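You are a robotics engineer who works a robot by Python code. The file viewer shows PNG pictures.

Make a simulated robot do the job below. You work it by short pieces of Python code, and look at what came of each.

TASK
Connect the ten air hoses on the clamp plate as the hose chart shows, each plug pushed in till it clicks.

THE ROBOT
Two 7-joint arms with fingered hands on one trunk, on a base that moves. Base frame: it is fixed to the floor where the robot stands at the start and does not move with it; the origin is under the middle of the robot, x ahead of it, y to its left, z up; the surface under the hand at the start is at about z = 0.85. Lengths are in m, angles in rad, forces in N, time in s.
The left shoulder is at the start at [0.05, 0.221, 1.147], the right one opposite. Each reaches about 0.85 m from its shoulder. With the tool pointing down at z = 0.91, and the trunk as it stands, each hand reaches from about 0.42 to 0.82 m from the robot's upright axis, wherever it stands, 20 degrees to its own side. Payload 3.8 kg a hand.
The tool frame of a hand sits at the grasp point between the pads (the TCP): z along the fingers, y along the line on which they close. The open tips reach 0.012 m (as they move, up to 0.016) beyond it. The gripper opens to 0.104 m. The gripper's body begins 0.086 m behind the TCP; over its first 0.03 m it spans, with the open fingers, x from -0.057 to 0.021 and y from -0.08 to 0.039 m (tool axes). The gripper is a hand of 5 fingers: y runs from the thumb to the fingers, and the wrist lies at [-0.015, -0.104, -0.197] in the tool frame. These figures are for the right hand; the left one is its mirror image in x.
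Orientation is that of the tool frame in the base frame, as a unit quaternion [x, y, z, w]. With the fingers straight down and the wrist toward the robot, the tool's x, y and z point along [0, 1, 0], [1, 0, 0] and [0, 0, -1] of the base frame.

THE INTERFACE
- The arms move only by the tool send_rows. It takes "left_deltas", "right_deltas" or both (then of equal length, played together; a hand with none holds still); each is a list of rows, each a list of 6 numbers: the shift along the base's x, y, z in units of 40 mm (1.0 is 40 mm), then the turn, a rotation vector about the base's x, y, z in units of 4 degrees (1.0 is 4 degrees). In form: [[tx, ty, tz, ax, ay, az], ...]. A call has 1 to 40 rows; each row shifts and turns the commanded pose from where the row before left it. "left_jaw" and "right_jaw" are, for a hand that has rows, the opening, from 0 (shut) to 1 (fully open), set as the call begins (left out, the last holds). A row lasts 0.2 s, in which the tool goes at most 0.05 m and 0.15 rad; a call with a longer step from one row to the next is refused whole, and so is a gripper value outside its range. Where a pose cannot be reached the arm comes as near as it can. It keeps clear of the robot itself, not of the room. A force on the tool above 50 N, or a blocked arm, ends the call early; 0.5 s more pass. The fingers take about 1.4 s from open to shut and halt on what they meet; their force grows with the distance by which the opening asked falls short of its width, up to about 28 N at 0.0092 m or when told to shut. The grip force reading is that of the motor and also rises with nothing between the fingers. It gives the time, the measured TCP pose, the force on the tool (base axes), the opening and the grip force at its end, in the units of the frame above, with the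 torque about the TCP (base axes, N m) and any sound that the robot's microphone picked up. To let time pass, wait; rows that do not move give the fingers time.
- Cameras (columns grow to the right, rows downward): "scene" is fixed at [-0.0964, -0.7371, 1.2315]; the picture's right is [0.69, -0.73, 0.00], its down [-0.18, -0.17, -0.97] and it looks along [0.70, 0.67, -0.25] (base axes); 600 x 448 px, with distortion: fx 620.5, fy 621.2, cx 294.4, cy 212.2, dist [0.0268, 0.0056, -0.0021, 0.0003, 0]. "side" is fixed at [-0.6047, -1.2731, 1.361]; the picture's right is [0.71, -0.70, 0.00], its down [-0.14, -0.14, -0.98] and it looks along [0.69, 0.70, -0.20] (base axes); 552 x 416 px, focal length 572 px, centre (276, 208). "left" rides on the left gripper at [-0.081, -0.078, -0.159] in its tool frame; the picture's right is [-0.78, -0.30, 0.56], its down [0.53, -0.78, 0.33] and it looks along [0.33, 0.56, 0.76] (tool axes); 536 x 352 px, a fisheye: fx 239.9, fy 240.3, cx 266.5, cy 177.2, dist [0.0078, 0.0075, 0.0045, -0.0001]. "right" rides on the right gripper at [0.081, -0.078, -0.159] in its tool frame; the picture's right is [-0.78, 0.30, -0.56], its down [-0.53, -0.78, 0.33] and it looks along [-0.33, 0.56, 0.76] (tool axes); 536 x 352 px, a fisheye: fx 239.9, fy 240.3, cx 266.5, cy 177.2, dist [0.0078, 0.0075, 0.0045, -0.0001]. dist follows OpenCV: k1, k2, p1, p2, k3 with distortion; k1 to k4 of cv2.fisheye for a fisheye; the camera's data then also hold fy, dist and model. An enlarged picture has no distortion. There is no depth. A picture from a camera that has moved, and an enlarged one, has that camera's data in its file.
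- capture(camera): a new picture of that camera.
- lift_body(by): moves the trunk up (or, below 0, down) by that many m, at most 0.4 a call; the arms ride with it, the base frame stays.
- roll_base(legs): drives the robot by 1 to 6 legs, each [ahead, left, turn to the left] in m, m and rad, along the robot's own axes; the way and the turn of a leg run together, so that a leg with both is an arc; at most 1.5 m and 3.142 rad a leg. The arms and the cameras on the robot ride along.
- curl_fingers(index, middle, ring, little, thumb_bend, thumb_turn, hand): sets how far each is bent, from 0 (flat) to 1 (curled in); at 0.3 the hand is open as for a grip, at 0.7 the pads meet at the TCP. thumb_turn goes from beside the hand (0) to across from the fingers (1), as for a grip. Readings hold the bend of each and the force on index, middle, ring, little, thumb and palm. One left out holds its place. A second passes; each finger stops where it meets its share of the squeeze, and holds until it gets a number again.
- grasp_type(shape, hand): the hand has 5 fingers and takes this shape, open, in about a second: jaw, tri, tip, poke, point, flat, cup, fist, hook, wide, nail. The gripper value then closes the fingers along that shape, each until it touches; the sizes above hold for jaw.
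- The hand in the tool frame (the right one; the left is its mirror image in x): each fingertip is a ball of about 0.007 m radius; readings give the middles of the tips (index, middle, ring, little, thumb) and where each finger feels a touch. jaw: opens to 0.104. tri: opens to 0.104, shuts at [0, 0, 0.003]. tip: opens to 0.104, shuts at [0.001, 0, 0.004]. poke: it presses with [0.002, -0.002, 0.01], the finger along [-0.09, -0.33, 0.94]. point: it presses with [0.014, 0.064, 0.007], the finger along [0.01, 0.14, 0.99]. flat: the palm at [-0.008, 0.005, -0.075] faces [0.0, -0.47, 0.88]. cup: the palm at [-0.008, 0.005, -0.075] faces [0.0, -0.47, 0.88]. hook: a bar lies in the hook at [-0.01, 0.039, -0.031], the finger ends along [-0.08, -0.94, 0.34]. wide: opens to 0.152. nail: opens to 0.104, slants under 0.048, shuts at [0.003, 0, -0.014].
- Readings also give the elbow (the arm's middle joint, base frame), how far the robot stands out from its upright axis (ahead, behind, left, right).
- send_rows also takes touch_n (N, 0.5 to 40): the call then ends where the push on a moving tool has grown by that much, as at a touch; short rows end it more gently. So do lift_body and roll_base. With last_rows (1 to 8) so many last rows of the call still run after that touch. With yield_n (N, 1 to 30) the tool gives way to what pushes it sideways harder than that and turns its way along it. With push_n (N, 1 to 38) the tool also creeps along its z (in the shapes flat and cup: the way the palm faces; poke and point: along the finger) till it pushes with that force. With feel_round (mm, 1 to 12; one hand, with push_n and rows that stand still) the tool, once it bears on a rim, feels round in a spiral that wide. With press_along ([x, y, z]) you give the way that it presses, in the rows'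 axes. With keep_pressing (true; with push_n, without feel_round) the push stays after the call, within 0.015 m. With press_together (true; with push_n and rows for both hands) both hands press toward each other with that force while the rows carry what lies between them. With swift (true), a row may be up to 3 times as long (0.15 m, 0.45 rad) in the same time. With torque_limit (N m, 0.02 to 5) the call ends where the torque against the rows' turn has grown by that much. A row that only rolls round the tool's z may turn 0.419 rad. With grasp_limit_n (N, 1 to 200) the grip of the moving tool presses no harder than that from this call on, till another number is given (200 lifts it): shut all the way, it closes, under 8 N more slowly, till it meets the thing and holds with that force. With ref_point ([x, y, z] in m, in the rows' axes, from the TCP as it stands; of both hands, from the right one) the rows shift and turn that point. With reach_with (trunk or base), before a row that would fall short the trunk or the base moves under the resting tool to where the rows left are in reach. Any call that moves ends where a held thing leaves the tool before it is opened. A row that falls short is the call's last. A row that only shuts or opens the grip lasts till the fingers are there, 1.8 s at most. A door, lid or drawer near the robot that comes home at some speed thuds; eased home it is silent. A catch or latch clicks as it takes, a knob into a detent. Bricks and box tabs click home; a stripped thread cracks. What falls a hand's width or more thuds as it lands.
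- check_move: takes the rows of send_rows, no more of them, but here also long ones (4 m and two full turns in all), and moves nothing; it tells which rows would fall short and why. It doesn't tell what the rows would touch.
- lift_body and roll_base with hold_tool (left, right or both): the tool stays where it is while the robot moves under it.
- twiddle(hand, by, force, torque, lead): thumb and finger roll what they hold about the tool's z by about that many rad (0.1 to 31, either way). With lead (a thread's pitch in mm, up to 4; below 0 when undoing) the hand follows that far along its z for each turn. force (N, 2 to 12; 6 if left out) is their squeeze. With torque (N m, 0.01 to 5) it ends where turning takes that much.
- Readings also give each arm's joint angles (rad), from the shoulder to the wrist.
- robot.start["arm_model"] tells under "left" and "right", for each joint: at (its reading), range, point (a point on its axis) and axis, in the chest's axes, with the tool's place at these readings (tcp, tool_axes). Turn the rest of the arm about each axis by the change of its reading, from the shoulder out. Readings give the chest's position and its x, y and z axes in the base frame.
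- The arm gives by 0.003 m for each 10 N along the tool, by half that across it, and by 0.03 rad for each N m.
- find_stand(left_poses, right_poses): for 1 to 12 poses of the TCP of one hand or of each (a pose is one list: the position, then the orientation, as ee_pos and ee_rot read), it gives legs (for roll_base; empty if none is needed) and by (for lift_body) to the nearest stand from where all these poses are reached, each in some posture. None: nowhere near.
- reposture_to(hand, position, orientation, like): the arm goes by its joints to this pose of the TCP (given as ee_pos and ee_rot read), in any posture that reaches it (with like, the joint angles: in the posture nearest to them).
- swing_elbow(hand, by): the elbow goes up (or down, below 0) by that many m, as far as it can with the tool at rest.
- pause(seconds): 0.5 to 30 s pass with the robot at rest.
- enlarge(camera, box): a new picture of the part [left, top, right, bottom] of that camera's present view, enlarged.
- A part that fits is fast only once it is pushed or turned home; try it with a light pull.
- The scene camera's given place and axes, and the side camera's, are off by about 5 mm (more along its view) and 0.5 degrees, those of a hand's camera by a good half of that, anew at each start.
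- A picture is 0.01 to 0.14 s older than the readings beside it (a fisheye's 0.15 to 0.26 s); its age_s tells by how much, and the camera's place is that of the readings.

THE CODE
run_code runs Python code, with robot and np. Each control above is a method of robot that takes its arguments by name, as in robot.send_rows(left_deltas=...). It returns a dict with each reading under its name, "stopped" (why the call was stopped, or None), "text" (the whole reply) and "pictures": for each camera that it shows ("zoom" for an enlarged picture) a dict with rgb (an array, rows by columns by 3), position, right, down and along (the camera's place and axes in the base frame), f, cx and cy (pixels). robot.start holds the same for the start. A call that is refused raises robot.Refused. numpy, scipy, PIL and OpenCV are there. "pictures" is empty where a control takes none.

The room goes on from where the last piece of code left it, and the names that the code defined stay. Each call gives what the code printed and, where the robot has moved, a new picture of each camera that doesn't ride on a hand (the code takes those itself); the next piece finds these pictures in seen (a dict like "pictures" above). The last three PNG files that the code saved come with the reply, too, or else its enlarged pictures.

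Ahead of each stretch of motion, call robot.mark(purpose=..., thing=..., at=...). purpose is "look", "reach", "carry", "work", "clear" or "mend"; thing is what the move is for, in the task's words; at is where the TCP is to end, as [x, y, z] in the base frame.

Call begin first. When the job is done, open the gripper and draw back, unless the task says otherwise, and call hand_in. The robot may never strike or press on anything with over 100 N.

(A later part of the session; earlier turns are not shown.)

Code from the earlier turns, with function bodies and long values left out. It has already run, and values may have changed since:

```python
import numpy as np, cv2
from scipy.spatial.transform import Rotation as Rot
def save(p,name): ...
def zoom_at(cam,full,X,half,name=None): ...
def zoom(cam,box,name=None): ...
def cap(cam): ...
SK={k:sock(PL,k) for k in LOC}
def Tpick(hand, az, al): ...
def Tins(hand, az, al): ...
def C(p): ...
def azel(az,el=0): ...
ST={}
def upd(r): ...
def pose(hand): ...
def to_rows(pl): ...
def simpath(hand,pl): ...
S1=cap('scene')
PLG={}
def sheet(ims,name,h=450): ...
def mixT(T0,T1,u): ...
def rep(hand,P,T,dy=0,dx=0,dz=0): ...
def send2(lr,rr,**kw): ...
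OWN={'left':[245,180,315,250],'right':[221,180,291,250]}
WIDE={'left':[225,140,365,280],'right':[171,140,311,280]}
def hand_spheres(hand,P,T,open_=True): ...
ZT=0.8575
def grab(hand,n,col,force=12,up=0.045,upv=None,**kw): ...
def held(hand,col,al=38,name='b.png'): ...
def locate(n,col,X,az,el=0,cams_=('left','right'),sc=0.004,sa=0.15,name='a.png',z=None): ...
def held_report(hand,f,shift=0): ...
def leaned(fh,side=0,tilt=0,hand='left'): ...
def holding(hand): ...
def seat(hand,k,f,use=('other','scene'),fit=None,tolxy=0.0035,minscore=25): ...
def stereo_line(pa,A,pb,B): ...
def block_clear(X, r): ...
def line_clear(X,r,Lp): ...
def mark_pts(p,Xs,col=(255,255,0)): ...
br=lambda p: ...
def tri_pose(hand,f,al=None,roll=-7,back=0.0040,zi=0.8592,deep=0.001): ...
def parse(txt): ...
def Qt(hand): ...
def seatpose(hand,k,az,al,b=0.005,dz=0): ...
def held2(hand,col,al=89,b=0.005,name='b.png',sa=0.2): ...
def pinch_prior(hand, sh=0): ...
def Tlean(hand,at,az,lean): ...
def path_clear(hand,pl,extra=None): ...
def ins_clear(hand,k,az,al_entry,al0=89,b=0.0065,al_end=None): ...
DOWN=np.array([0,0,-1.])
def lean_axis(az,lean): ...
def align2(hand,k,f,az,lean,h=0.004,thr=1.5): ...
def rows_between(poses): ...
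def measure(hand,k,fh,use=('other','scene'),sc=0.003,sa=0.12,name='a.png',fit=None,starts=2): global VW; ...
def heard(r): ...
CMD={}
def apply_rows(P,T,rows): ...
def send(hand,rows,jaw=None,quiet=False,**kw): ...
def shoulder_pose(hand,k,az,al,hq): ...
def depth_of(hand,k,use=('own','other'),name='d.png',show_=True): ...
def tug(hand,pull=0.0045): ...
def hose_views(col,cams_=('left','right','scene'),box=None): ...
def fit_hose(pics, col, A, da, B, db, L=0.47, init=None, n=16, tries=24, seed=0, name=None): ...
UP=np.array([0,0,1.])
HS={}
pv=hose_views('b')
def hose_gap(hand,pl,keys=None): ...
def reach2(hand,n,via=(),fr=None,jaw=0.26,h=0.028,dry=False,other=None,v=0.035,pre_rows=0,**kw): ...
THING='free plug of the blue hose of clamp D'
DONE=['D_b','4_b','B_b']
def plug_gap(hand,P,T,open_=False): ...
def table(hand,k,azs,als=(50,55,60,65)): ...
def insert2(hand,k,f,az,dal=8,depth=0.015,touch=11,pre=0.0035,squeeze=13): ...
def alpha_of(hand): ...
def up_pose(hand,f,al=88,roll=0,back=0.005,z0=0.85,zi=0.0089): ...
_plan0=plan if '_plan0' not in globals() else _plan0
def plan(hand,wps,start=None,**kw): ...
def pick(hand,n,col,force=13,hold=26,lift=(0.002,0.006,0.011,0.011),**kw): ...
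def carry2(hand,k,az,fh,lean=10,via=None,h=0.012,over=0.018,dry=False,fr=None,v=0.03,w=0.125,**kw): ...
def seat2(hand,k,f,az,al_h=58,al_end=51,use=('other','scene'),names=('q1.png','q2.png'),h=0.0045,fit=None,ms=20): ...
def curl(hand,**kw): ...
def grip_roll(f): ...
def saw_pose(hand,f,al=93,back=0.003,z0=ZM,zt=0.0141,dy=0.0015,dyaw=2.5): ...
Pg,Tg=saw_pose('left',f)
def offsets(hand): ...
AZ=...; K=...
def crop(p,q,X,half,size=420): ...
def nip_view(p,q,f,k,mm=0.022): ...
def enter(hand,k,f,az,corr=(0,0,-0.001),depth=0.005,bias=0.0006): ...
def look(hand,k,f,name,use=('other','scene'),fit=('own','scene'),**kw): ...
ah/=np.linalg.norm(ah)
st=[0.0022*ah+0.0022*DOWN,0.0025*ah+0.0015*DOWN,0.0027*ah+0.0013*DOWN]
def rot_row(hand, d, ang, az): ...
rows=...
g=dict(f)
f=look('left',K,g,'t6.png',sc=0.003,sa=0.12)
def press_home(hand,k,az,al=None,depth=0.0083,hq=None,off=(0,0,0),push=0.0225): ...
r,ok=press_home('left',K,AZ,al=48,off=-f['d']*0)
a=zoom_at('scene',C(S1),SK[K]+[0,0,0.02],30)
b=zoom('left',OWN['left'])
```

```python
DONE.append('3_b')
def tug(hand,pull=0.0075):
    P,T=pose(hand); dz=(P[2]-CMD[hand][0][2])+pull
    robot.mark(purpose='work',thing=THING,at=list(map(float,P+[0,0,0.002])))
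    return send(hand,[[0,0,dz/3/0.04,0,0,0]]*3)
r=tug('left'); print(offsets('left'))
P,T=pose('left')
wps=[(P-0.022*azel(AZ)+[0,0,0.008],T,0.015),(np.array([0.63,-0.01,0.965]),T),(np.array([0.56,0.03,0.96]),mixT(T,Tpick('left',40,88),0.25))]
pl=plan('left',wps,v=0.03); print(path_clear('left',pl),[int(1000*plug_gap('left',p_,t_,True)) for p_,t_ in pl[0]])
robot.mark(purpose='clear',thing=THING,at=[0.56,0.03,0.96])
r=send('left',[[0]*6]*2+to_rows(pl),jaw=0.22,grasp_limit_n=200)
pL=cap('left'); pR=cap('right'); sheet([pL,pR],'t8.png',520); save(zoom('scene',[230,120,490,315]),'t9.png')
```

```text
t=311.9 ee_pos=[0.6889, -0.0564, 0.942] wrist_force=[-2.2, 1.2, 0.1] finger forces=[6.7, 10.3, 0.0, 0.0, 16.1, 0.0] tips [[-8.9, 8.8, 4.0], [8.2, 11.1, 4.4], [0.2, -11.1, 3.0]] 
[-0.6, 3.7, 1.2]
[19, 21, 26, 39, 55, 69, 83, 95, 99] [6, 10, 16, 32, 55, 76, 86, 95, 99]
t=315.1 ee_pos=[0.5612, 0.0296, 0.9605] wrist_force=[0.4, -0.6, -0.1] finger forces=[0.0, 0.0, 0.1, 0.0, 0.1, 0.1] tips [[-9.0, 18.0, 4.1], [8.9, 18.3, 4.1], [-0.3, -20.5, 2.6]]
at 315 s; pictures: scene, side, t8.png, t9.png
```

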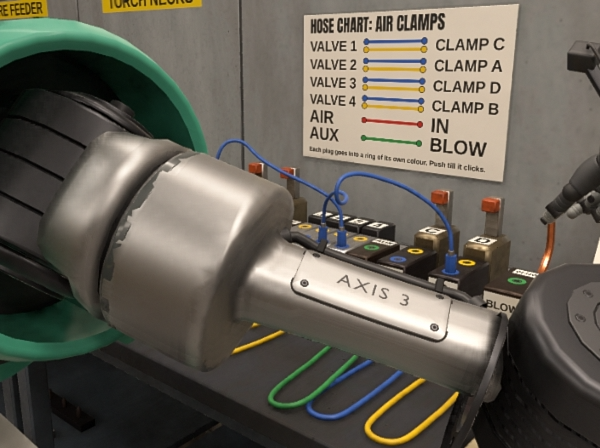

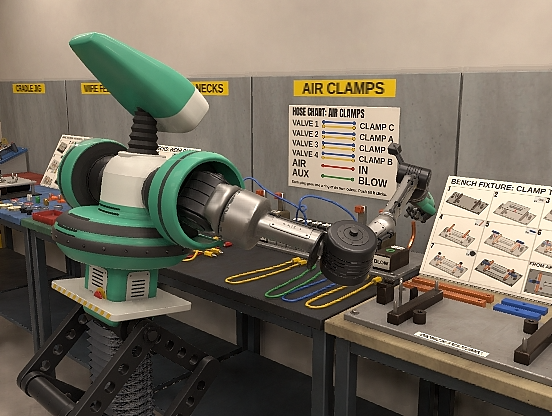

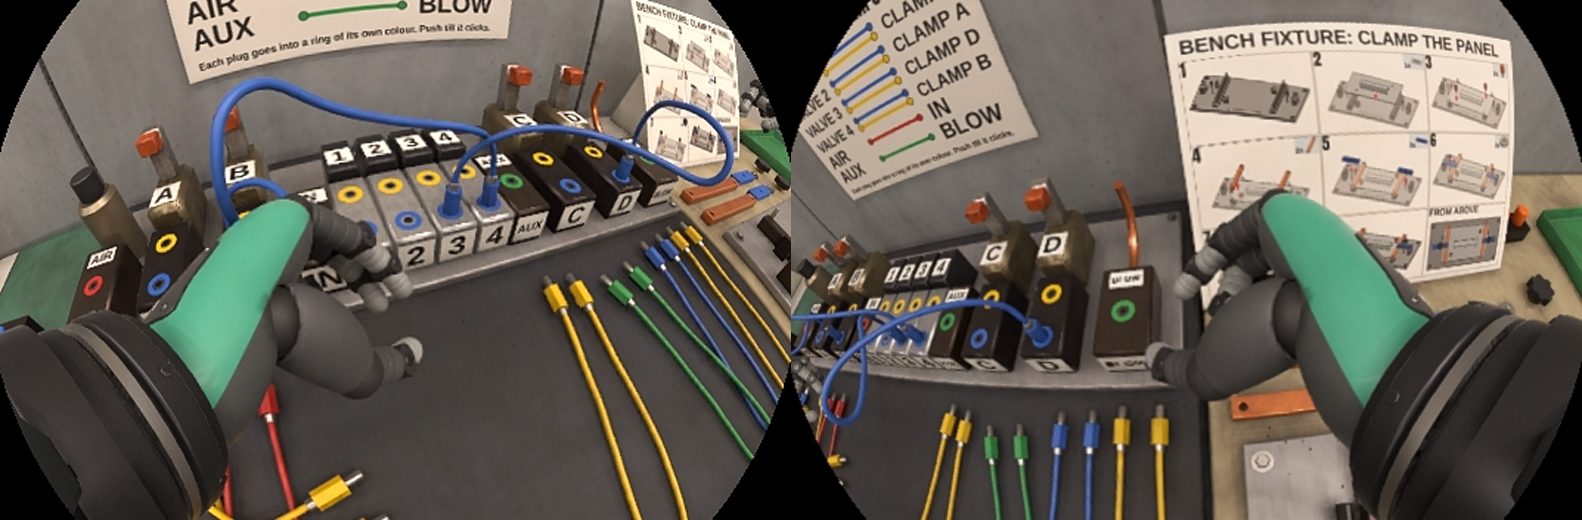

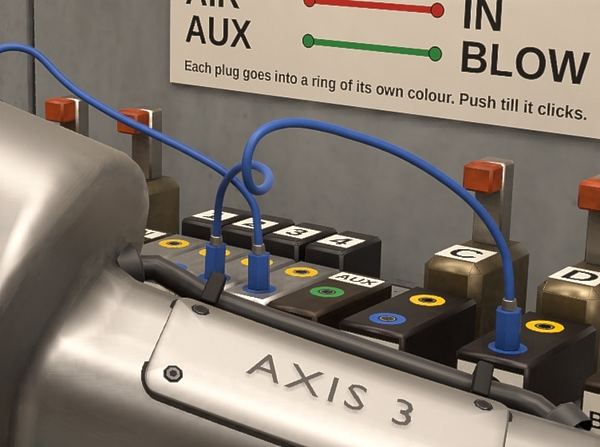

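```python
def stub_gap(X,r_,k):
    return min(line_clear(X,r_,np.array([SK[k]+[0,0,z] for z in np.linspace(0,0.021,5)]))-0.0055,line_clear(X,r_,np.array([SK[k]+[0,0,z] for z in np.linspace(0.026,0.05,5)]))-0.001)
def ins_poses(hand,k,az):
    out=[]
    T=Tins(hand,az,60); out.append((SK[k]-0.029*lean_axis(az,20)-T@Qt(hand),T,False))
    out.append((*shoulder_pose(hand,k,az,49,0.018),False)); out.append((*shoulder_pose(hand,k,az,49,0.031),True)); return out
BL={}; BC={}
REM=[k for k in SK if k not in DONE]
for k in REM:
    for hand,s in(('left',-1),('right',1)):
        for az in(15,30,45,60,75,90):
            ps=ins_poses(hand,k,s*az); sp=[hand_spheres(hand,p_,t_,open_=o) for p_,t_,o in ps]
            BL[k,s*az]={q:min(stub_gap(X,r_,q) for X,r_ in sp) for q in SK if q!=k and np.linalg.norm(SK[q]-SK[k])<0.2}
            BC[k,s*az]=min(block_clear(X[27:],r_[27:]) for X,r_ in sp)
for k in REM:
    print(k)
    for s in(-1,1):
        print('   '+' | '.join('%d:%s%s'%(s*az,'' if BC[k,s*az]>-0.001 else '(blk %d)'%(1000*BC[k,s*az]),','.join((q.upper() if q in DONE else q.lower())+'%+d'%(1000*g) for q,g in BL[k,s*az].items() if g<0.003)) for az in(15,30,45,60,75,90)))
```

```text
AIR_r
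   -15: | -30: | -45: | -60: | -75: | -90:
   15: | 30: | 45: | 60:a_b-8 | 75:a_b-19 | 90:a_b-11,a_y-3
IN_r
   -15:B_B+2 | -30:B_B-2 | -45:B_B-13 | -60:B_B-10 | -75:B_B-9,b_y+0 | -90:B_B+2,b_y-13
   15:1_b-10 | 30:1_b-8 | 45:1_b-14,1_y+0 | 60:1_b-13,1_y-3,2_b-12 | 75:1_b-13,1_y-10,2_b-20 | 90:1_b-6,1_y-13,2_b-8,2_y-5,3_B-4
AUX_g
   -15:4_B-11 | -30:4_B-11 | -45:3_B-3,4_B-14,4_y+0 | -60:3_B-17,4_B-14,4_y-7 | -75:3_B-15,4_B-8,4_y-10 | -90:2_b-9,3_B-4,3_y-11,4_B-11,4_y-8
   15:4_B+2 | 30:c_b+1 | 45:c_b-8 | 60:c_b-16 | 75:c_b-8 | 90:c_b-1,c_y-8
BLOW_g
   -15: | -30: | -45:D_B+1 | -60:D_B-15 | -75:D_B-19 | -90:D_B-6,d_y-9
   15: | 30: | 45: | 60: | 75: | 90:
A_b
   -15: | -30: | -45: | -60: | -75:air_r+2 | -90:air_r-14
   15: | 30: | 45: | 60: | 75:B_B-9 | 90:B_B-20
A_y
   -15:a_b-6 | -30:a_b-8 | -45:air_r+0,a_b-2 | -60:air_r-16,a_b+2 | -75:air_r-18 | -90:(blk -4)air_r-5
   15:a_b-12 | 30:a_b-5 | 45:a_b-6,B_B+0 | 60:a_b+0,B_B-12 | 75:B_B-16,b_y-9 | 90:(blk -2)B_B-2,b_y-20
B_y
   -15:B_B-6 | -30:B_B-8 | -45:a_b-5,B_B-2 | -60:a_b-17,a_y+0,B_B+2 | -75:a_b-8,a_y-15 | -90:(blk -7)a_y-17
   15:B_B-12 | 30:in_r+0,B_B-5 | 45:in_r-13,B_B-6 | 60:in_r-12,B_B+0 | 75:in_r-9,1_b-10 | 90:1_b-7,1_y-8
1_b
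   -15: | -30:in_r+0 | -45:in_r-2 | -60:in_r-11 | -75:in_r-11,B_B-1 | -90:in_r-11,B_B-13
   15:2_b-8 | 30:2_b-11 | 45:2_b-10 | 60:2_b-11 | 75:2_b-14,3_B-13 | 90:2_b-14,2_y+2,3_B-16
1_y
   -15:in_r-12,1_b-6 | -30:in_r-13,1_b-8 | -45:in_r-12,1_b-2 | -60:in_r-13,B_B+0,1_b+2 | -75:in_r-3,B_B-13,b_y-1 | -90:(blk -7)in_r-10,B_B-3,b_y-13
   15:in_r+2,1_b-12,2_b-10,2_y-8 | 30:1_b-5,2_b-14,2_y-11 | 45:1_b-6,2_b-10,2_y-10,3_B-6 | 60:1_b+0,2_b+0,2_y-11,3_B-16 | 75:2_b+0,2_y-14,3_B-11,3_y-13 | 90:2_y-14,3_B+1,3_y-16,4_B-4
2_b
   -15:1_b-8 | -30:1_b-11 | -45:1_b-6 | -60:1_b-14 | -75:in_r+0,1_b-15 | -90:in_r-13,1_b-13,1_y+0
   15:3_B-8 | 30:3_B-11 | 45:3_B-10 | 60:3_B-11 | 75:3_B-14,4_B-13 | 90:3_B-14,3_y+2,4_B-16
2_y
   -15:1_b-14,1_y-8,2_b-6 | -30:1_b-8,1_y-11,2_b-8 | -45:in_r-5,1_b-9,1_y-6,2_b-2 | -60:in_r-19,1_b+0,1_y-14,2_b+2 | -75:in_r-13,1_b+1,1_y-15 | -90:(blk -4)in_r-2,1_y-13
   15:2_b-12,3_B-10,3_y-8 | 30:2_b-5,3_B-14,3_y-11 | 45:2_b-6,3_B-10,3_y-10,4_B-6 | 60:2_b+0,3_B+0,3_y-11,4_B-16 | 75:3_B+0,3_y-14,4_B-11,4_y-13 | 90:aux_g-6,3_y-14,4_B+1,4_y-16
3_y
   -15:2_b-14,2_y-8,3_B-6 | -30:1_b+2,2_b-8,2_y-11,3_B-8 | -45:1_b-11,2_b-9,2_y-6,3_B-2 | -60:1_b-20,1_y-4,2_b+0,2_y-14,3_B+2 | -75:1_b-6,1_y-16,2_b+1,2_y-15 | -90:(blk -4)in_r-7,1_y-12,2_y-13
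   15:3_B-12,4_B-10,4_y-8 | 30:3_B-5,4_B-14,4_y-11 | 45:aux_g+1,3_B-6,4_B-10,4_y-10 | 60:aux_g-13,3_B+0,4_B+0,4_y-11 | 75:aux_g-18,4_B+0,4_y-14 | 90:aux_g-7,4_y-14
4_y
   -15:3_B-14,3_y-8,4_B-6 | -30:2_b+2,3_B-8,3_y-11,4_B-8 | -45:2_b-11,3_B-9,3_y-6,4_B-2 | -60:2_b-20,2_y-4,3_B+0,3_y-14,4_B+2 | -75:1_b-1,2_b-6,2_y-16,3_B+1,3_y-15 | -90:(blk -4)1_b-5,1_y+0,2_y-12,3_y-13
   15:aux_g-10,4_B-12 | 30:aux_g-10,4_B-5 | 45:aux_g-14,4_B-6 | 60:aux_g-12,4_B+0 | 75:aux_g-8,c_b-10 | 90:aux_g-8,c_b-7,c_y-8
C_b
   -15: | -30: | -45: | -60:aux_g+2 | -75:aux_g-3,4_B-1 | -90:aux_g-15,4_B-13
   15: | 30: | 45: | 60: | 75:D_B-9 | 90:D_B-20
C_y
   -15:c_b-6 | -30:aux_g-2,c_b-8 | -45:aux_g-16,c_b-2 | -60:aux_g-10,4_B+0,c_b+2 | -75:aux_g-5,4_B-13,4_y-1 | -90:aux_g+1,4_B-3,4_y-13
   15:c_b-12 | 30:c_b-5 | 45:c_b-6,D_B+0 | 60:c_b+0,D_B-12 | 75:D_B-16,d_y-9 | 90:(blk -2)D_B-2,d_y-20
D_y
   -15:D_B-6 | -30:D_B-8 | -45:c_b-5,D_B-2 | -60:c_b-17,c_y+0,D_B+2 | -75:c_b-8,c_y-15 | -90:(blk -7)c_y-17
   15:D_B-12 | 30:D_B-5 | 45:D_B-6 | 60:blow_g-10,D_B+0 | 75:blow_g-20 | 90:(blk -5)blow_g-8
at 315 s; pictures: none, as the robot has not moved
```

```python
f=locate('y4R','y',[0.62,-0.423,ZT],3,cams_=('right',),sc=0.003,sa=0.1,name='u1.png',z=0.0006)
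f=locate('y4L','y',[0.618,-0.383,ZT],3,cams_=('right',),sc=0.003,sa=0.1,name='u1b.png',z=0.0006)
Pg,Tg=saw_pose('right',PLG['y4R'],al=91); print(rep('right',Pg,Tg))
for az in(65,72,80): print(az,[rep('right',p_,t_) for p_,t_,o in ins_poses('right','D_y',az)[:2]])
for az in(0,30,60): print('left pick',az,rep('left',[0.55,-0.35,0.865],Tpick('left',az,91)))
for az in(-70,-78): print('left 3y',az,[rep('left',p_,t_) for p_,t_,o in ins_poses('left','3_y',az)[:2]])
pv=hose_views('b')
HS['3Db']=fit_hose(pv,'b',SK['3_b']+0.033*UP,UP,SK['D_b']+0.033*UP,UP,L=0.48,tries=6,init=[SK['3_b']+0.033*UP,[0.68,-0.075,1.0],[0.64,-0.12,1.025],[0.59,-0.165,1.01],[0.56,-0.19,1.02],[0.59,-0.21,1.04],[0.65,-0.25,1.035],[0.695,-0.29,1.0],SK['D_b']+0.033*UP],name='u2.png'); print(np.round(HS['3Db'][::2],3).tolist())
```

```text
y4R [ 0.6211 -0.4226  0.8574] az 2.4 el 0.5 roll 3 cost -48.9 
[(48.9, [0.0, 0.0, 0.0]), (48.9, [0.0, -0.1, 0.1]), (48.9, [-0.0, -0.0, 0.0]), (47.9, [0.0, -0.1, 0.2])]
y4L [ 0.6191 -0.3827  0.8574] az 2.2 el 0.7 roll 58 cost -58.1 
[(58.1, [0.0, 0.0, 0.0]), (57.8, [0.0, 0.0, -0.0]), (57.8, [-0.0, -0.0, -0.0]), (57.6, [0.0, 0.0, -0.1])]
Traceback (most recent call last):
  File "code169", line 3, in <module>
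    Pg,Tg=saw_pose('right',PLG['y4R'],al=91); print(rep('right',Pg,Tg))
                                                    ~~~^^^^^^^^^^^^^^^
  File "code42", line 6, in rep
    cp,cR=chest_of(ST); b=feas(hand,np.array(P),T,(cp+[dx,dy,dz],cR),n=6)
                          ~~~~^^^^^^^^^^^^^^^^^^^^^^^^^^^^^^^^^^^^^^^^^^^
  File "code9", line 72, in feas
    q0=np.array(st[hand+'_joint angles']) if i==0 else rg[:,0]+rng.random(7)*(rg[:,1]-rg[:,0])
                ~~^^^^^^^^^^^^^^^^^^^^^^
TypeError: list indices must be integers or slices, not str
at 315 s; pictures: u1.png, u1b.png
```

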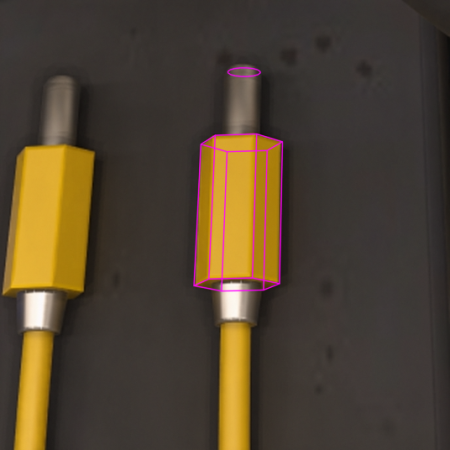

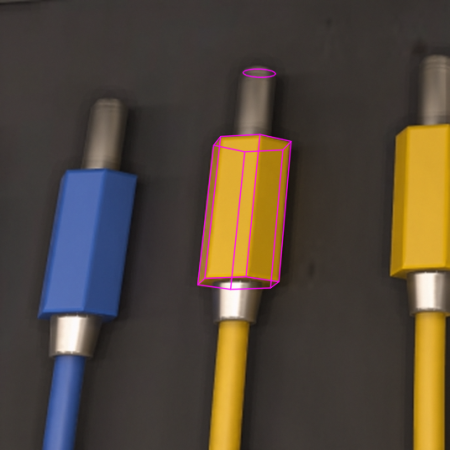

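```python
st=ST
Pg,Tg=saw_pose('right',PLG['y4R'],al=91); print(rep('right',Pg,Tg))
for az in(65,72,80): print(az,[rep('right',p_,t_) for p_,t_,o in ins_poses('right','D_y',az)[:2]])
for az in(0,30,60): print('left pick',az,rep('left',[0.55,-0.35,0.865],Tpick('left',az,91)))
for az in(-70,-78): print('left 3y',az,[rep('left',p_,t_) for p_,t_,o in ins_poses('left','3_y',az)[:2]])
pv=hose_views('b')
HS['3Db']=fit_hose(pv,'b',SK['3_b']+0.033*UP,UP,SK['D_b']+0.033*UP,UP,L=0.48,tries=6,init=[SK['3_b']+0.033*UP,[0.68,-0.075,1.0],[0.64,-0.12,1.025],[0.59,-0.165,1.01],[0.56,-0.19,1.02],[0.59,-0.21,1.04],[0.65,-0.25,1.035],[0.695,-0.29,1.0],SK['D_b']+0.033*UP],name='u2.png'); print(np.round(HS['3Db'][::2],3).tolist())
```

```text
([1.28, 0.61, -0.91, 0.87, 1.69, -1.55, -1.42], 0.45, [0.31, -0.55, 1.06])
65 [([1.01, 0.52, -0.76, 1.27, 0.84, -0.57, 1.27], 0.92, [0.29, -0.53, 0.99]), ([1.09, 0.53, -0.82, 1.27, 0.78, -0.74, 1.27], 0.93, [0.29, -0.53, 1.01])]
72 [([1.05, 0.51, -0.74, 1.17, 1.17, -0.57, 0.91], 0.91, [0.29, -0.52, 1.0]), ([1.12, 0.52, -0.81, 1.18, 1.02, -0.71, 0.99], 0.92, [0.3, -0.53, 1.02])]
80 [([1.07, 0.44, -0.64, 1.02, 1.42, -0.69, 0.51], 0.84, [0.3, -0.51, 1.0]), ([1.15, 0.47, -0.75, 1.04, 1.26, -0.76, 0.64], 0.88, [0.31, -0.51, 1.02])]
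left pick 0 ([1.32, -0.08, -1.15, 0.92, 1.42, -1.18, -0.74], 0.32, [0.34, -0.01, 1.05])
left pick 30 ([1.35, 0.06, -1.33, 1.24, 1.12, -1.0, 0.09], 0.47, [0.35, 0.03, 1.05])
left pick 60 ([1.35, 0.03, -1.39, 1.35, 0.73, -1.17, 0.83], 0.43, [0.35, 0.02, 1.05])
left 3y -70 [([1.09, 0.62, -0.91, 1.28, 1.09, -0.49, 1.16], 1.02, [0.28, 0.2, 1.01]), ([1.14, 0.62, -0.94, 1.29, 0.97, -0.67, 1.19], 1.02, [0.29, 0.19, 1.03])]
left 3y -78 [([1.1, 0.57, -0.84, 1.15, 1.45, -0.57, 0.69], 0.97, [0.29, 0.18, 1.01]), ([1.17, 0.59, -0.92, 1.17, 1.27, -0.68, 0.82], 0.99, [0.3, 0.19, 1.03])]
costs [16.4 16.4 16.5 16.6]
[[0.69, -0.059, 0.945], [0.688, -0.065, 0.973], [0.678, -0.084, 0.995], [0.663, -0.106, 1.008], [0.645, -0.129, 1.014], [0.623, -0.151, 1.016], [0.6, -0.169, 1.016], [0.575, -0.187, 1.019], [0.56, -0.209, 1.03], [0.569, -0.231, 1.046], [0.595, -0.244, 1.054], [0.624, -0.251, 1.05], [0.651, -0.261, 1.039], [0.673, -0.272, 1.022], [0.69, -0.285, 1.0], [0.701, -0.296, 0.974], [0.703, -0.3, 0.945]]
at 315 s; pictures: u2.png
```

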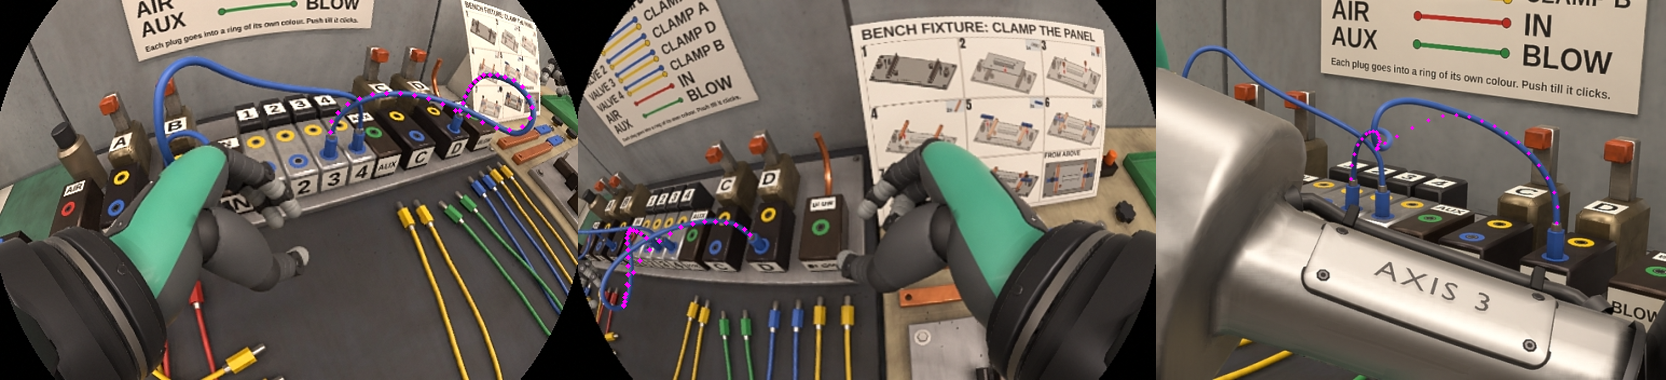

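```python
def reach3(hand,n,via=(),fr=None,h=0.024,dry=False,other=None,v=0.035,okw={},**kw):
    f=PLG[n]; Pg,Tg=saw_pose(hand,f,**kw); P,T=pose(hand); pre=Pg+[0,0,h]
    pts=[np.array(v_) for v_ in via]+[pre+[0,0,0.02]]; L=np.cumsum([np.linalg.norm(b-a) for a,b in zip([P]+pts[:-1],pts)]); fr=list(L/L[-1]) if fr is None else list(fr)+[1]
    wps=[(v_,mixT(T,Tg,l)) for v_,l in zip(pts,fr)]+[(pre,Tg,0.016)]; pl=plan(hand,wps,v=v,w=0.13); rows=to_rows(pl)
    if dry:
        o=simpath(hand,pl); print(len(rows),'turn',np.round(np.degrees(Rot.from_matrix(Tg@T.T).as_rotvec())),np.round(o[-1][0],2),'err',round(max(x[1] for x in o),4)); print('blocks',path_clear(hand,pl)); print('hoses',hose_gap(hand,pl)); return pl
    robot.mark(purpose='reach',thing=THING,at=list(map(float,Pg)))
    if other is None: return send(hand,rows,grasp_limit_n=200)
    oh='left' if hand=='right' else 'right'; n_=max(len(pl[0]),len(plan(oh,other)[0]))
    rows={hand:to_rows(plan(hand,wps,v=v,w=0.13,nmin=n_)),oh:to_rows(plan(oh,other,nmin=n_))}
    r=send2(rows['left'],rows['right'],**okw); CMD.clear(); return r
def saw_pose(hand,f,al=91,back=0.003,z0=0.85,zt=0.0135,dy=0.0015,dyaw=2.5):
    s=1 if hand=='left' else -1; T=Tpick(hand,f['az']+s*dyaw,al); P=np.r_[f['c'][:2],0]-back*azel(f['az'])-dy*T[:,1]*[1,1,0]-(T@Qt(hand))*[1,1,0]+[0,0,z0+zt]
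    return P,T
THING='yellow hose for clamp D and valve 3'; K='D_y'; DEST=SK[K]; AZ=72
pl=reach3('right','y4R',dry=True)
robot.mark(purpose='reach',thing=THING,at=[0.618,-0.423,0.864])
r=upd(robot.grasp_type(shape='tri',hand='right'))
r=curl('right',index=0.595,middle=0.595,thumb_bend=0.60,ring=0.724)
r=reach3('right','y4R'); print(r['right_bend'],r['right_fingertips'][2]); _=cap('left')
f=locate('y4R','y',PLG['y4R']['c'],2,cams_=('right',),sc=0.002,sa=0.08,name='u3.png',z=0.0004)
```

```text
19 turn [-40. -31.  99.] [ 1.27  0.59 -0.8   0.9   1.61 -1.62 -1.38] err 0.0001
blocks [137, 132, 124, 117, 111, 104, 98, 93, 87, 80, 71, 62, 55, 48, 42, 36, 29, 23, 21]
hoses [176, 170, 163, 156, 150, 143, 136, 130, 124, 118, 113, 109, 104, 100, 98, 98, 96, 95, 95]
t=317.3 [0.41, 0.41, 0.91, 0.96, 0.43, 0.97] [[7.4, 41.6, 6.8], [-12.4, 44.8, 4.1], [-25.0, -7.6, -48.5], [3.5, -32.8, 5.5]] [0.1, 0.0, 0.0, 0.0, 0.0, 0.1]
t=321.7 ee_pos=[0.6178, -0.4238, 0.8865] wrist_force=[0.5, 0.5, -0.1] finger forces=[0.1, 0.0, 0.0, 0.0, 0.0, 0.0] tips [[6.6, 21.4, 4.1], [-10.7, 22.0, 3.9], [5.0, -21.3, 4.1]] 
[0.59, 0.59, 0.72, 0.96, 0.6, 0.98] [-0.0268, 0.002, -0.0046]
y4R [ 0.6228 -0.4235  0.8572] az 2.6 el 1.1 roll -1 cost -42.8 
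[(42.8, [0.0, 0.0, 0.0]), (42.6, [-0.0, -0.0, -0.0]), (42.5, [-0.0, -0.0, 0.0]), (42.3, [-0.0, -0.0, 0.0])]
at 322 s; pictures: scene, side, u3.png
```

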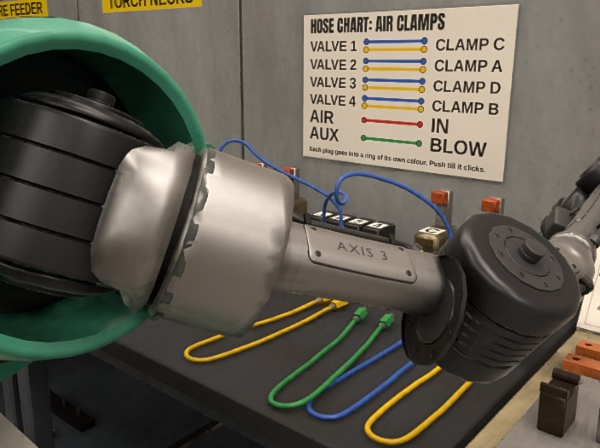

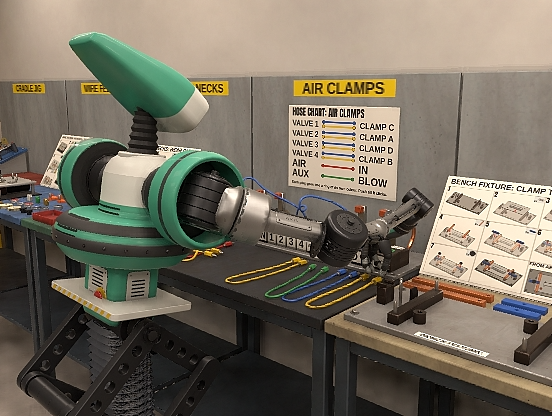

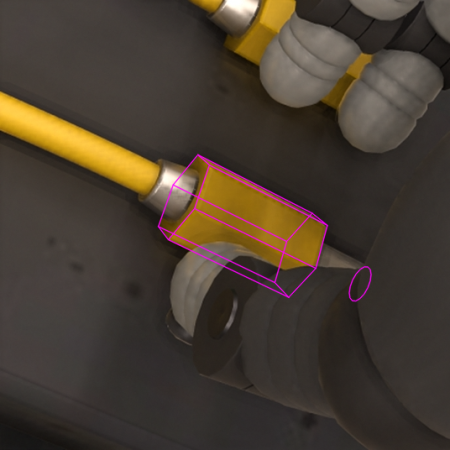

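```python
def descend3(hand,n,zt=0.0113,**kw):
    Pg,Tg=saw_pose(hand,PLG[n],zt=zt,**kw)
    r=send(hand,to_rows(plan(hand,[(Pg+[0,0,0.009],Tg),(Pg,Tg,0.005)],v=0.014,w=0.07)),grasp_limit_n=13); print(r.get(hand+'_touch')); return r
def tilt_check(hand,n,col,name,el=-9):
    _=cap('left' if hand=='right' else 'right'); P,T=pose(hand)
    f=locate('tmp',col,PLG[n]['c']+[0,0,0.0017],PLG[n]['az'],el=el,cams_=(hand,),sc=0.002,sa=0.1,name=name,z=0.0008); print('in tool',np.round(T.T@(f['c']-P)*1000,1)); return f
r=descend3('right','y4R'); f=tilt_check('right','y4R','y','u4.png')
```

```text
t=323.0 ee_pos=[0.6196, -0.4254, 0.8652] wrist_force=[-0.1, -0.5, 8.3] finger forces=[0.1, 7.2, 0.0, 0.1, 0.0, 0.0] tips [[6.6, 21.4, 4.1], [-10.2, 21.6, 3.1], [5.0, -21.3, 4.1]] 
[None, [-0.0111, 0.0376, 0.001], None, None, None]
tmp [ 0.6221 -0.422   0.8584] az 2.8 el -0.5 roll 58 cost -53.2 
[(53.2, [0.0, 0.0, 0.0]), (53.1, [-0.1, -0.0, -0.0]), (52.9, [0.0, 0.1, -0.0]), (-0.9, [-0.1, 0.4, -0.9])]
in tool [-2.6  3.3  6.8]
at 323 s; pictures: scene, side, u4.png
```

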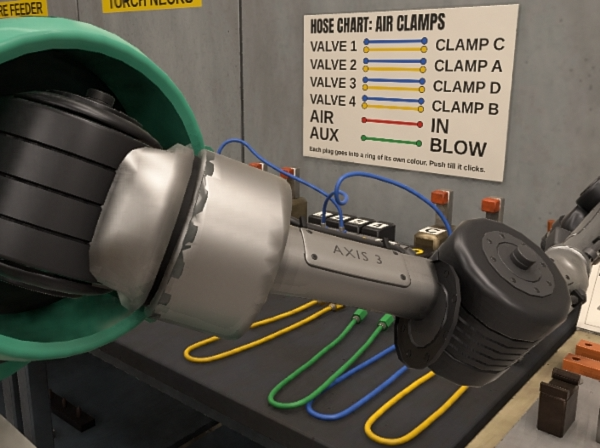

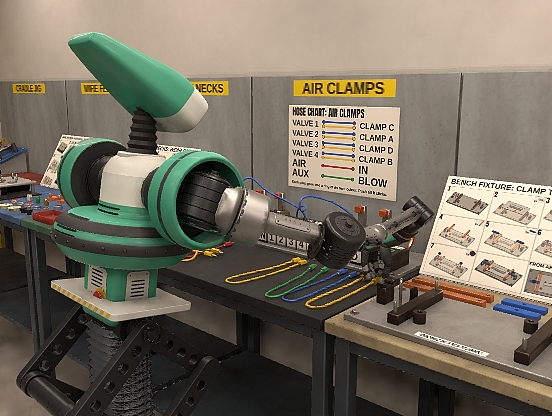

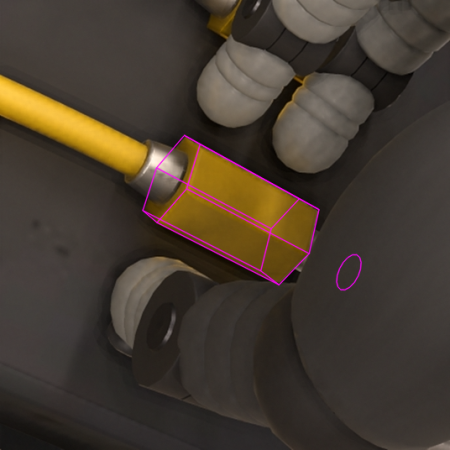

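```python
robot.mark(purpose='mend',thing=THING,at=[0.6196,-0.425,0.8625])
r=send('right',[[0,0,0.0055/0.04,0,0,0]])
r=curl('right',index=0.622,middle=0.625,thumb_turn=1.0)
r=send('right',[[0,0,-0.003/0.04,0,0,0],[0,0,-0.002/0.04,0,0,0]]); print(r.get('right_touch')); f=tilt_check('right','y4R','y','u5.png')
```

```text
t=323.6 ee_pos=[0.6205, -0.4236, 0.8668] wrist_force=[0.6, -0.9, 0.1] finger forces=[0.0, 0.1, 0.0, 0.0, 0.1, 0.0] tips [[6.6, 21.4, 4.1], [-11.4, 20.9, 3.9], [5.0, -21.3, 4.1]] 
t=324.5 [0.62, 0.62, 0.72, 0.96, 0.6, 1.0] [[7.0, 16.5, 4.4], [-10.7, 16.9, 3.7], [-26.8, 2.0, -4.6], [0.4, -21.4, 2.9]] [0.0, 0.0, 0.0, 0.1, 0.1, 0.0]
t=325.4 ee_pos=[0.6208, -0.4243, 0.863] wrist_force=[-0.2, -0.7, 3.4] finger forces=[0.0, 0.3, 3.6, 0.0, 0.1, 0.0] tips [[7.0, 16.5, 4.4], [-10.5, 18.1, 4.3], [0.4, -21.4, 2.9]] 
[None, None, [-0.023, 0.0026, 0.0031], None, None]
tmp [ 0.6246 -0.4229  0.8592] az 2.7 el -10.8 roll 55 cost -51.5 
[(51.5, [0.0, 0.0, 0.0]), (51.3, [0.1, 0.2, -0.4]), (51.1, [0.1, 0.1, -0.2]), (51.1, [0.1, 0.1, -0.2])]
in tool [-3.8  1.4  3.7]
at 326 s; pictures: scene, side, u5.png
```

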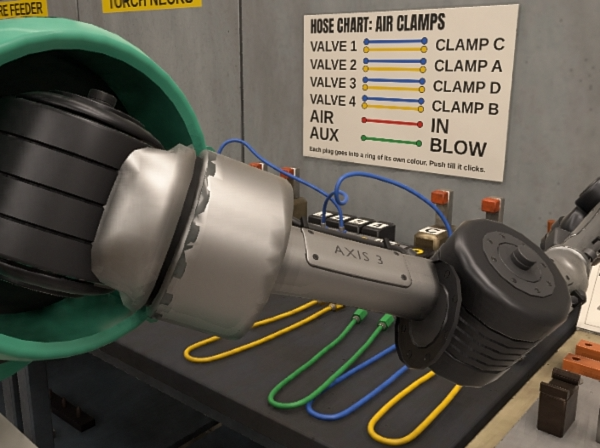

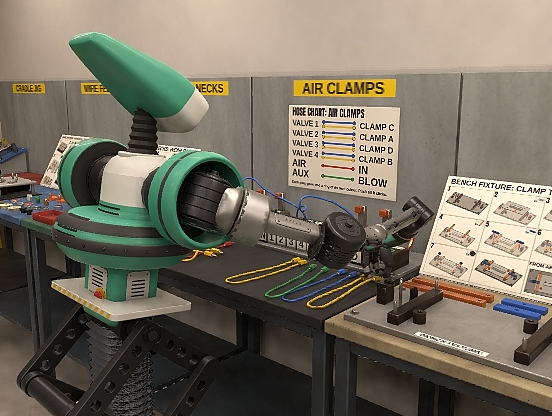

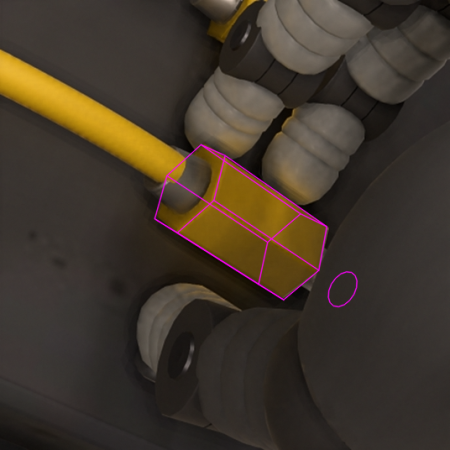

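```python
def close_lift(hand,col,name,lift=(0.002,0.005,0.009,0.011),hold=20):
    r=curl(hand,index=0.72,middle=0.72,thumb_bend=0.72,thumb_turn=1.0); o=offsets(hand) if r.get(hand+'_touch') else [None]*3; print('offsets',o)
    if None in o or r[hand+'_finger forces'][4]<5 or o[2]>3.3 or o[0]+o[1]>4.5: print('BAD CLOSE'); return None
    robot.mark(purpose='carry',thing=THING,at=list(map(float,DEST+[0,0,0.035])))
    r=send(hand,[[0,0,d_/0.04,0,0,0] for d_ in lift],jaw=0.0,grasp_limit_n=hold)
    if r['stopped']: print('LOST'); return None
    fh=held2(hand,col,al=81,b=0.0035,name=name,sa=0.12); o=offsets(hand); print('roll %.0f'%grip_roll(fh),'offsets',o)
    if None in o or abs(o[2])>4.6 or abs(o[0]+o[1])>6.5 or fh['score']<20: print('BAD GRIP'); fh['bad']=True
    return fh
fh=close_lift('right','y','u6.png')
if fh:
    P,T=pose('right'); via=[[0.645,-0.40,0.945],[0.70,-0.365,0.972]]
    pl=carry2('right',K,AZ,fh,lean=fh['tilt']-60,via=via,h=0.008,over=0.014,dry=True); print(hose_gap('right',pl))
```

```text
t=326.9 [0.64, 0.61, 0.72, 0.96, 0.71, 1.0] [[6.8, 14.3, 5.2], [-10.3, 16.8, 5.5], [-27.2, 2.7, -3.9], [-1.2, -9.5, 4.4]] [4.6, 6.6, 0.3, 0.0, 8.1, 0.0]
offsets [-4.1, 1.7, -2.8]
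t=328.2 ee_pos=[0.6199, -0.4254, 0.8875] wrist_force=[-0.8, -0.6, 0.5] finger forces=[0.3, 0.0, 0.1, 0.0, 0.1, 0.0] tips [[7.7, 8.1, 2.9], [-9.3, 10.2, 1.9], [0.3, 2.9, 0.6]] 
held: centre [-0.2  5.9 -0.7] tilt 83.0 side 6.9 alts [(-3.0, [0.0, 0.0, 0.0]), (-3.2, [0.1, -0.0, -0.0]), (-3.8, [-0.0, -0.1, -0.0]), (-13.5, [1.3, 1.5, 1.6])]
roll -0 offsets [-1.8, 5.3, 1.0]
BAD GRIP
21 turn [  53.   45. -103.] q [ 1.08  0.52 -0.78  1.2   1.09 -0.65  1.12] elbow [ 0.3  -0.52  1.01] err 0.0
blocks [19, 20, 25, 32, 38, 44, 47, 43, 42, 42, 45, 43, 37, 31, 27, 24, 22, 23, 22, 16, 12]
plugs [93, 91, 84, 80, 78, 75, 69, 61, 55, 51, 45, 40, 34, 27, 17, 11, 11, 11, 12, 9, 7]
tip path [[0.648, -0.416, 0.887], [0.657, -0.411, 0.905], [0.667, -0.407, 0.925], [0.68, -0.4, 0.94], [0.698, -0.391, 0.947], [0.715, -0.38, 0.953], [0.727, -0.363, 0.951], [0.738, -0.342, 0.945], [0.748, -0.32, 0.939], [0.756, -0.301, 0.931], [0.758, -0.297, 0.92]]
[95, 91, 82, 76, 72, 68, 62, 56, 50, 47, 43, 40, 37, 30, 16, 6, 4, 3, 2, 1, 0]
at 328 s; pictures: scene, side, u6.png
```

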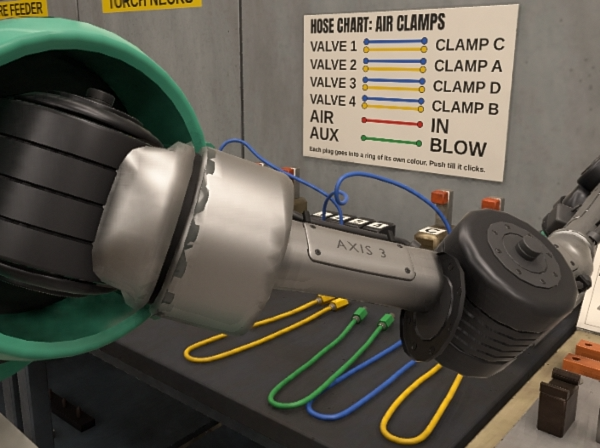

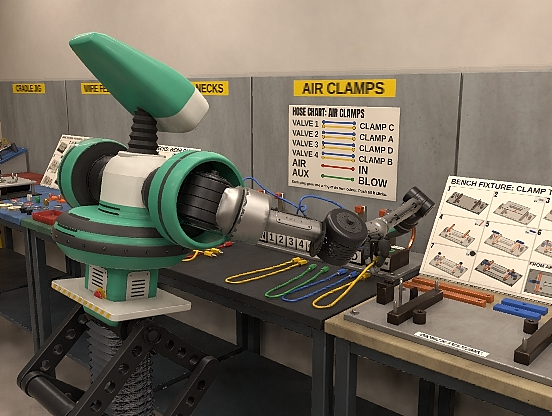

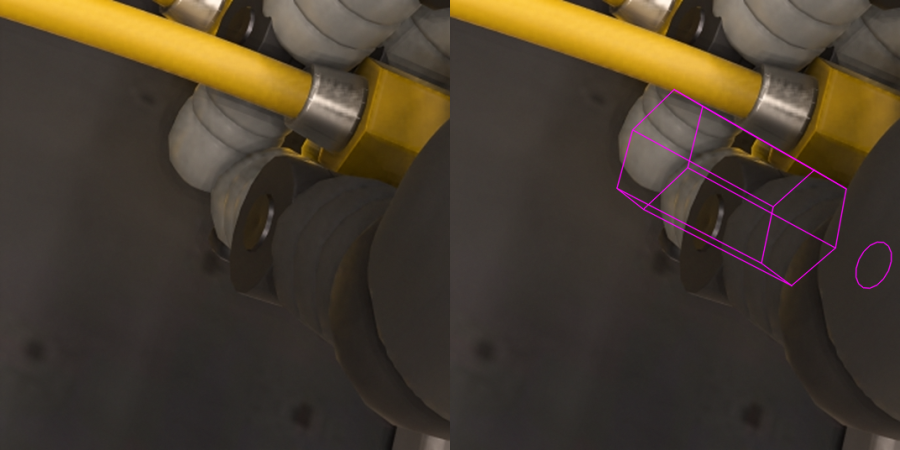

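```python
P,T=pose('right'); robot.mark(purpose='mend',thing=THING,at=[0.615,-0.426,0.865])
r=send('right',to_rows(plan('right',[(np.array([0.616,-0.4265,0.865]),T)],v=0.012)))
r=send('right',[[0]*6]*2+[[0,0,d_/0.04,0,0,0] for d_ in(0.005,0.01,0.006)],jaw=0.2,grasp_limit_n=200)
r=curl('right',ring=0.718)
r=send('right',[[0]*6]*9); print(r['right_bend'],r['right_fingertips'][2])
b=zoom('right',WIDE['right']); save(b,'u7.png')
f=locate('y4R','y',PLG['y4R']['c']+[0.005,0,0],3,cams_=('right',),sc=0.008,sa=0.2,name='u8.png',z=0.0004)
```

```text
t=329.6 ee_pos=[0.6154, -0.4255, 0.8675] wrist_force=[0.5, 0.2, -1.3] finger forces=[0.7, 0.1, 0.0, 0.0, 0.0, 0.0] tips [[7.7, 8.1, 2.9], [-9.3, 10.2, 1.9], [-0.2, 2.5, 1.2]] 
t=331.8 ee_pos=[0.6165, -0.4245, 0.8883] wrist_force=[-0.2, 0.4, -0.2] finger forces=[0.1, 0.0, 0.0, 0.1, 0.0, 0.0] tips [[7.5, 17.6, 4.1], [-8.6, 18.0, 4.8], [0.2, -18.6, 3.5]] 
t=333.1 [0.62, 0.62, 0.84, 0.96, 0.61, 1.0] [[7.5, 17.6, 4.1], [-8.6, 18.0, 4.8], [-24.9, -7.8, -32.6], [-0.1, -18.3, 2.7]] [0.0, 0.0, 0.0, 0.1, 0.0, 0.0]
t=335.3 ee_pos=[0.6165, -0.4244, 0.8881] wrist_force=[-0.8, 0.6, 0.1] finger forces=[0.1, 0.0, 0.0, 0.1, 0.0, 0.0] tips [[7.5, 17.6, 4.1], [-8.6, 18.0, 4.8], [-0.1, -18.3, 2.7]] 
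[0.62, 0.62, 0.71, 0.96, 0.61, 1.0] [-0.0272, 0.005, -0.0006]
y4R [ 0.6327 -0.4212  0.8572] az 5.5 el 0.8 roll 58 cost -43.2 
[(43.2, [0.0, 0.0, 0.0]), (42.5, [0.0, 0.1, -0.1]), (42.4, [0.0, 0.1, -0.1]), (3.3, [-0.1, -0.1, 0.1])]
at 335 s; pictures: scene, side, u7.png, u8.png
```

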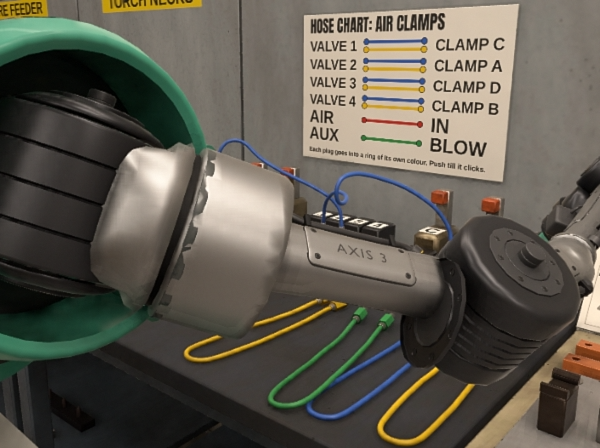

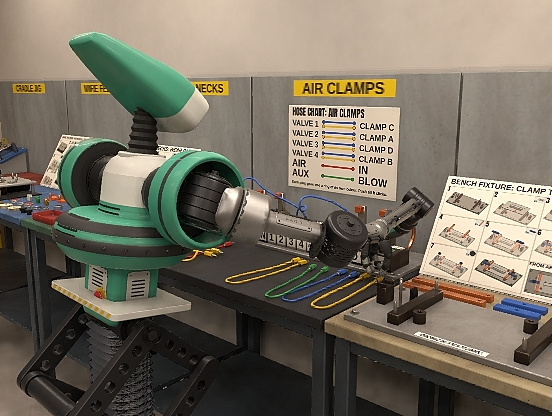

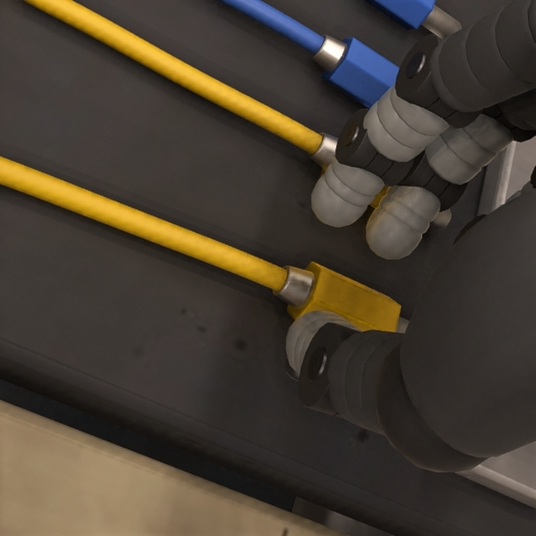

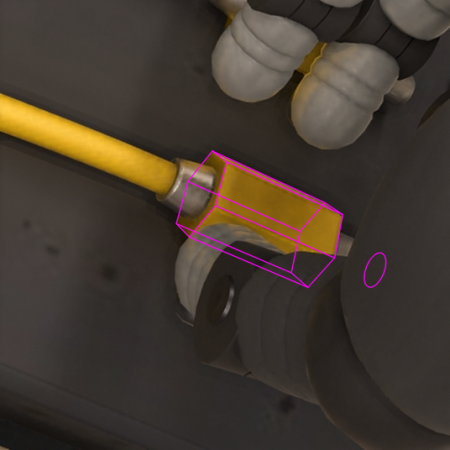

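```python
import inspect
_=cap('scene'); S1=cap('scene'); D1=cap('side'); pl_=cap('left'); pr_=cap('right')
sheet([S1,D1],'a.png',448); sheet([pl_,pr_],'b.png',480)
f=locate('chk','y',PLG['y4R']['c'],PLG['y4R']['az'],cams_=('right',),sc=0.002,sa=0.08,name='c.png',z=0.0005)
print(PLG['y4R']['c'],PLG['y4R']['az'],PLG['y4R'].get('roll'), f['roll'])
print(OWN,WIDE)
```

```text
chk [ 0.6327 -0.4212  0.8571] az 5.8 el 0.9 roll 58 cost -42.5 
[(42.5, [0.0, 0.0, 0.0]), (42.3, [-0.0, -0.0, -0.0]), (42.2, [-0.0, -0.0, 0.0]), (3.3, [-0.1, -0.1, -0.2])]
[ 0.63270645 -0.42120321  0.85721064] 5.466250708348712 1.0156792966610007 1.0073112894201504
{'left': [245, 180, 315, 250], 'right': [221, 180, 291, 250]} {'left': [225, 140, 365, 280], 'right': [171, 140, 311, 280]}
at 335 s; pictures: a.png, b.png, c.png
```

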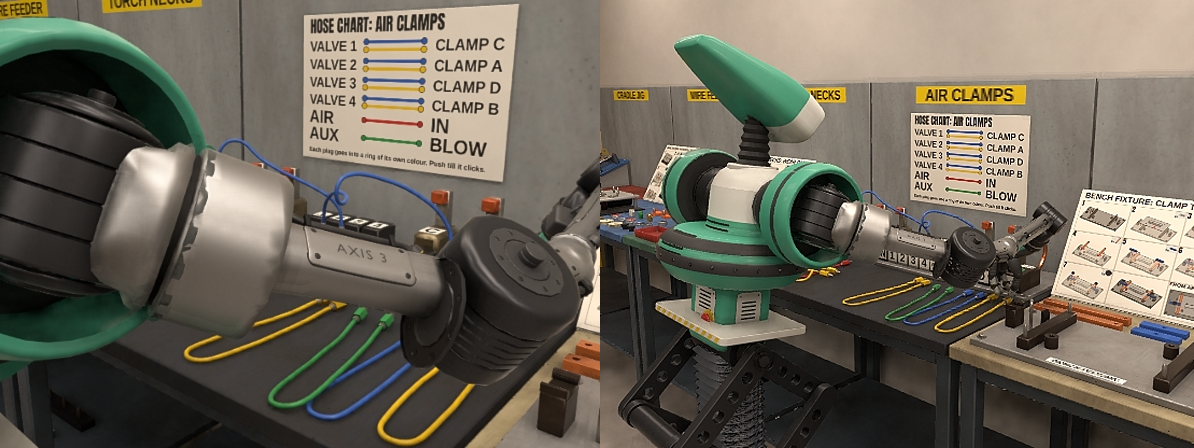

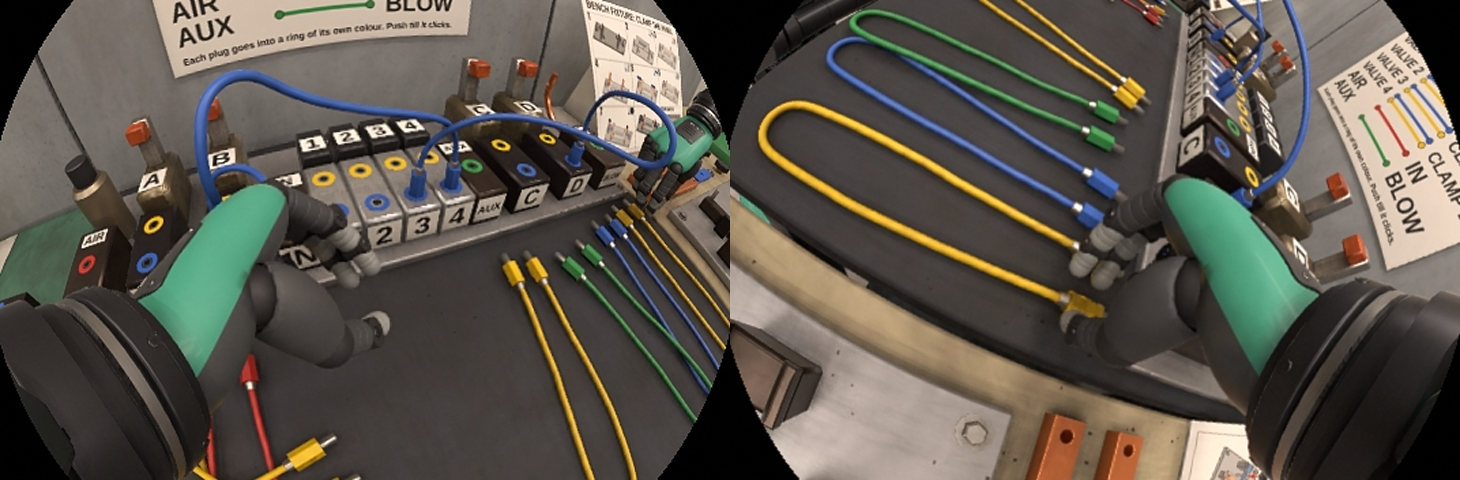

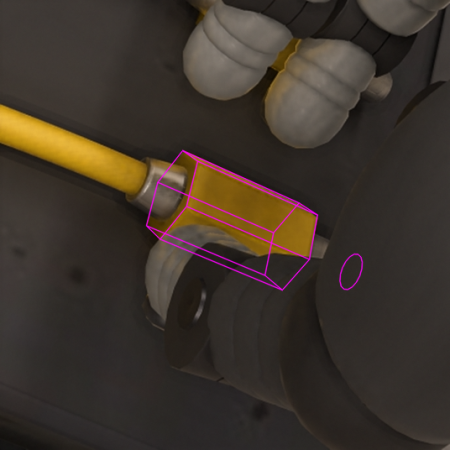

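```python
Pg,Tg=saw_pose('right',PLG['y4R'],al=92.5,zt=0.0118)
robot.mark(purpose='reach',thing=THING,at=list(map(float,Pg)))
r=curl('right',ring=0.73)
print(THING,DEST,K,AZ,Pg)
```

```text
t=336.2 [0.62, 0.62, 0.73, 0.96, 0.61, 1.0] [[7.5, 17.6, 4.1], [-8.6, 18.0, 4.8], [-27.6, 0.9, -4.8], [-0.3, -19.0, 3.0]] [0.0, 0.1, 0.0, 0.0, 0.1, 0.1]
yellow hose for clamp D and valve 3 [ 0.75796795 -0.29707665  0.91167767] D_y 72 [ 0.62992866 -0.42247952  0.8618    ]
at 336 s; pictures: scene, side
```

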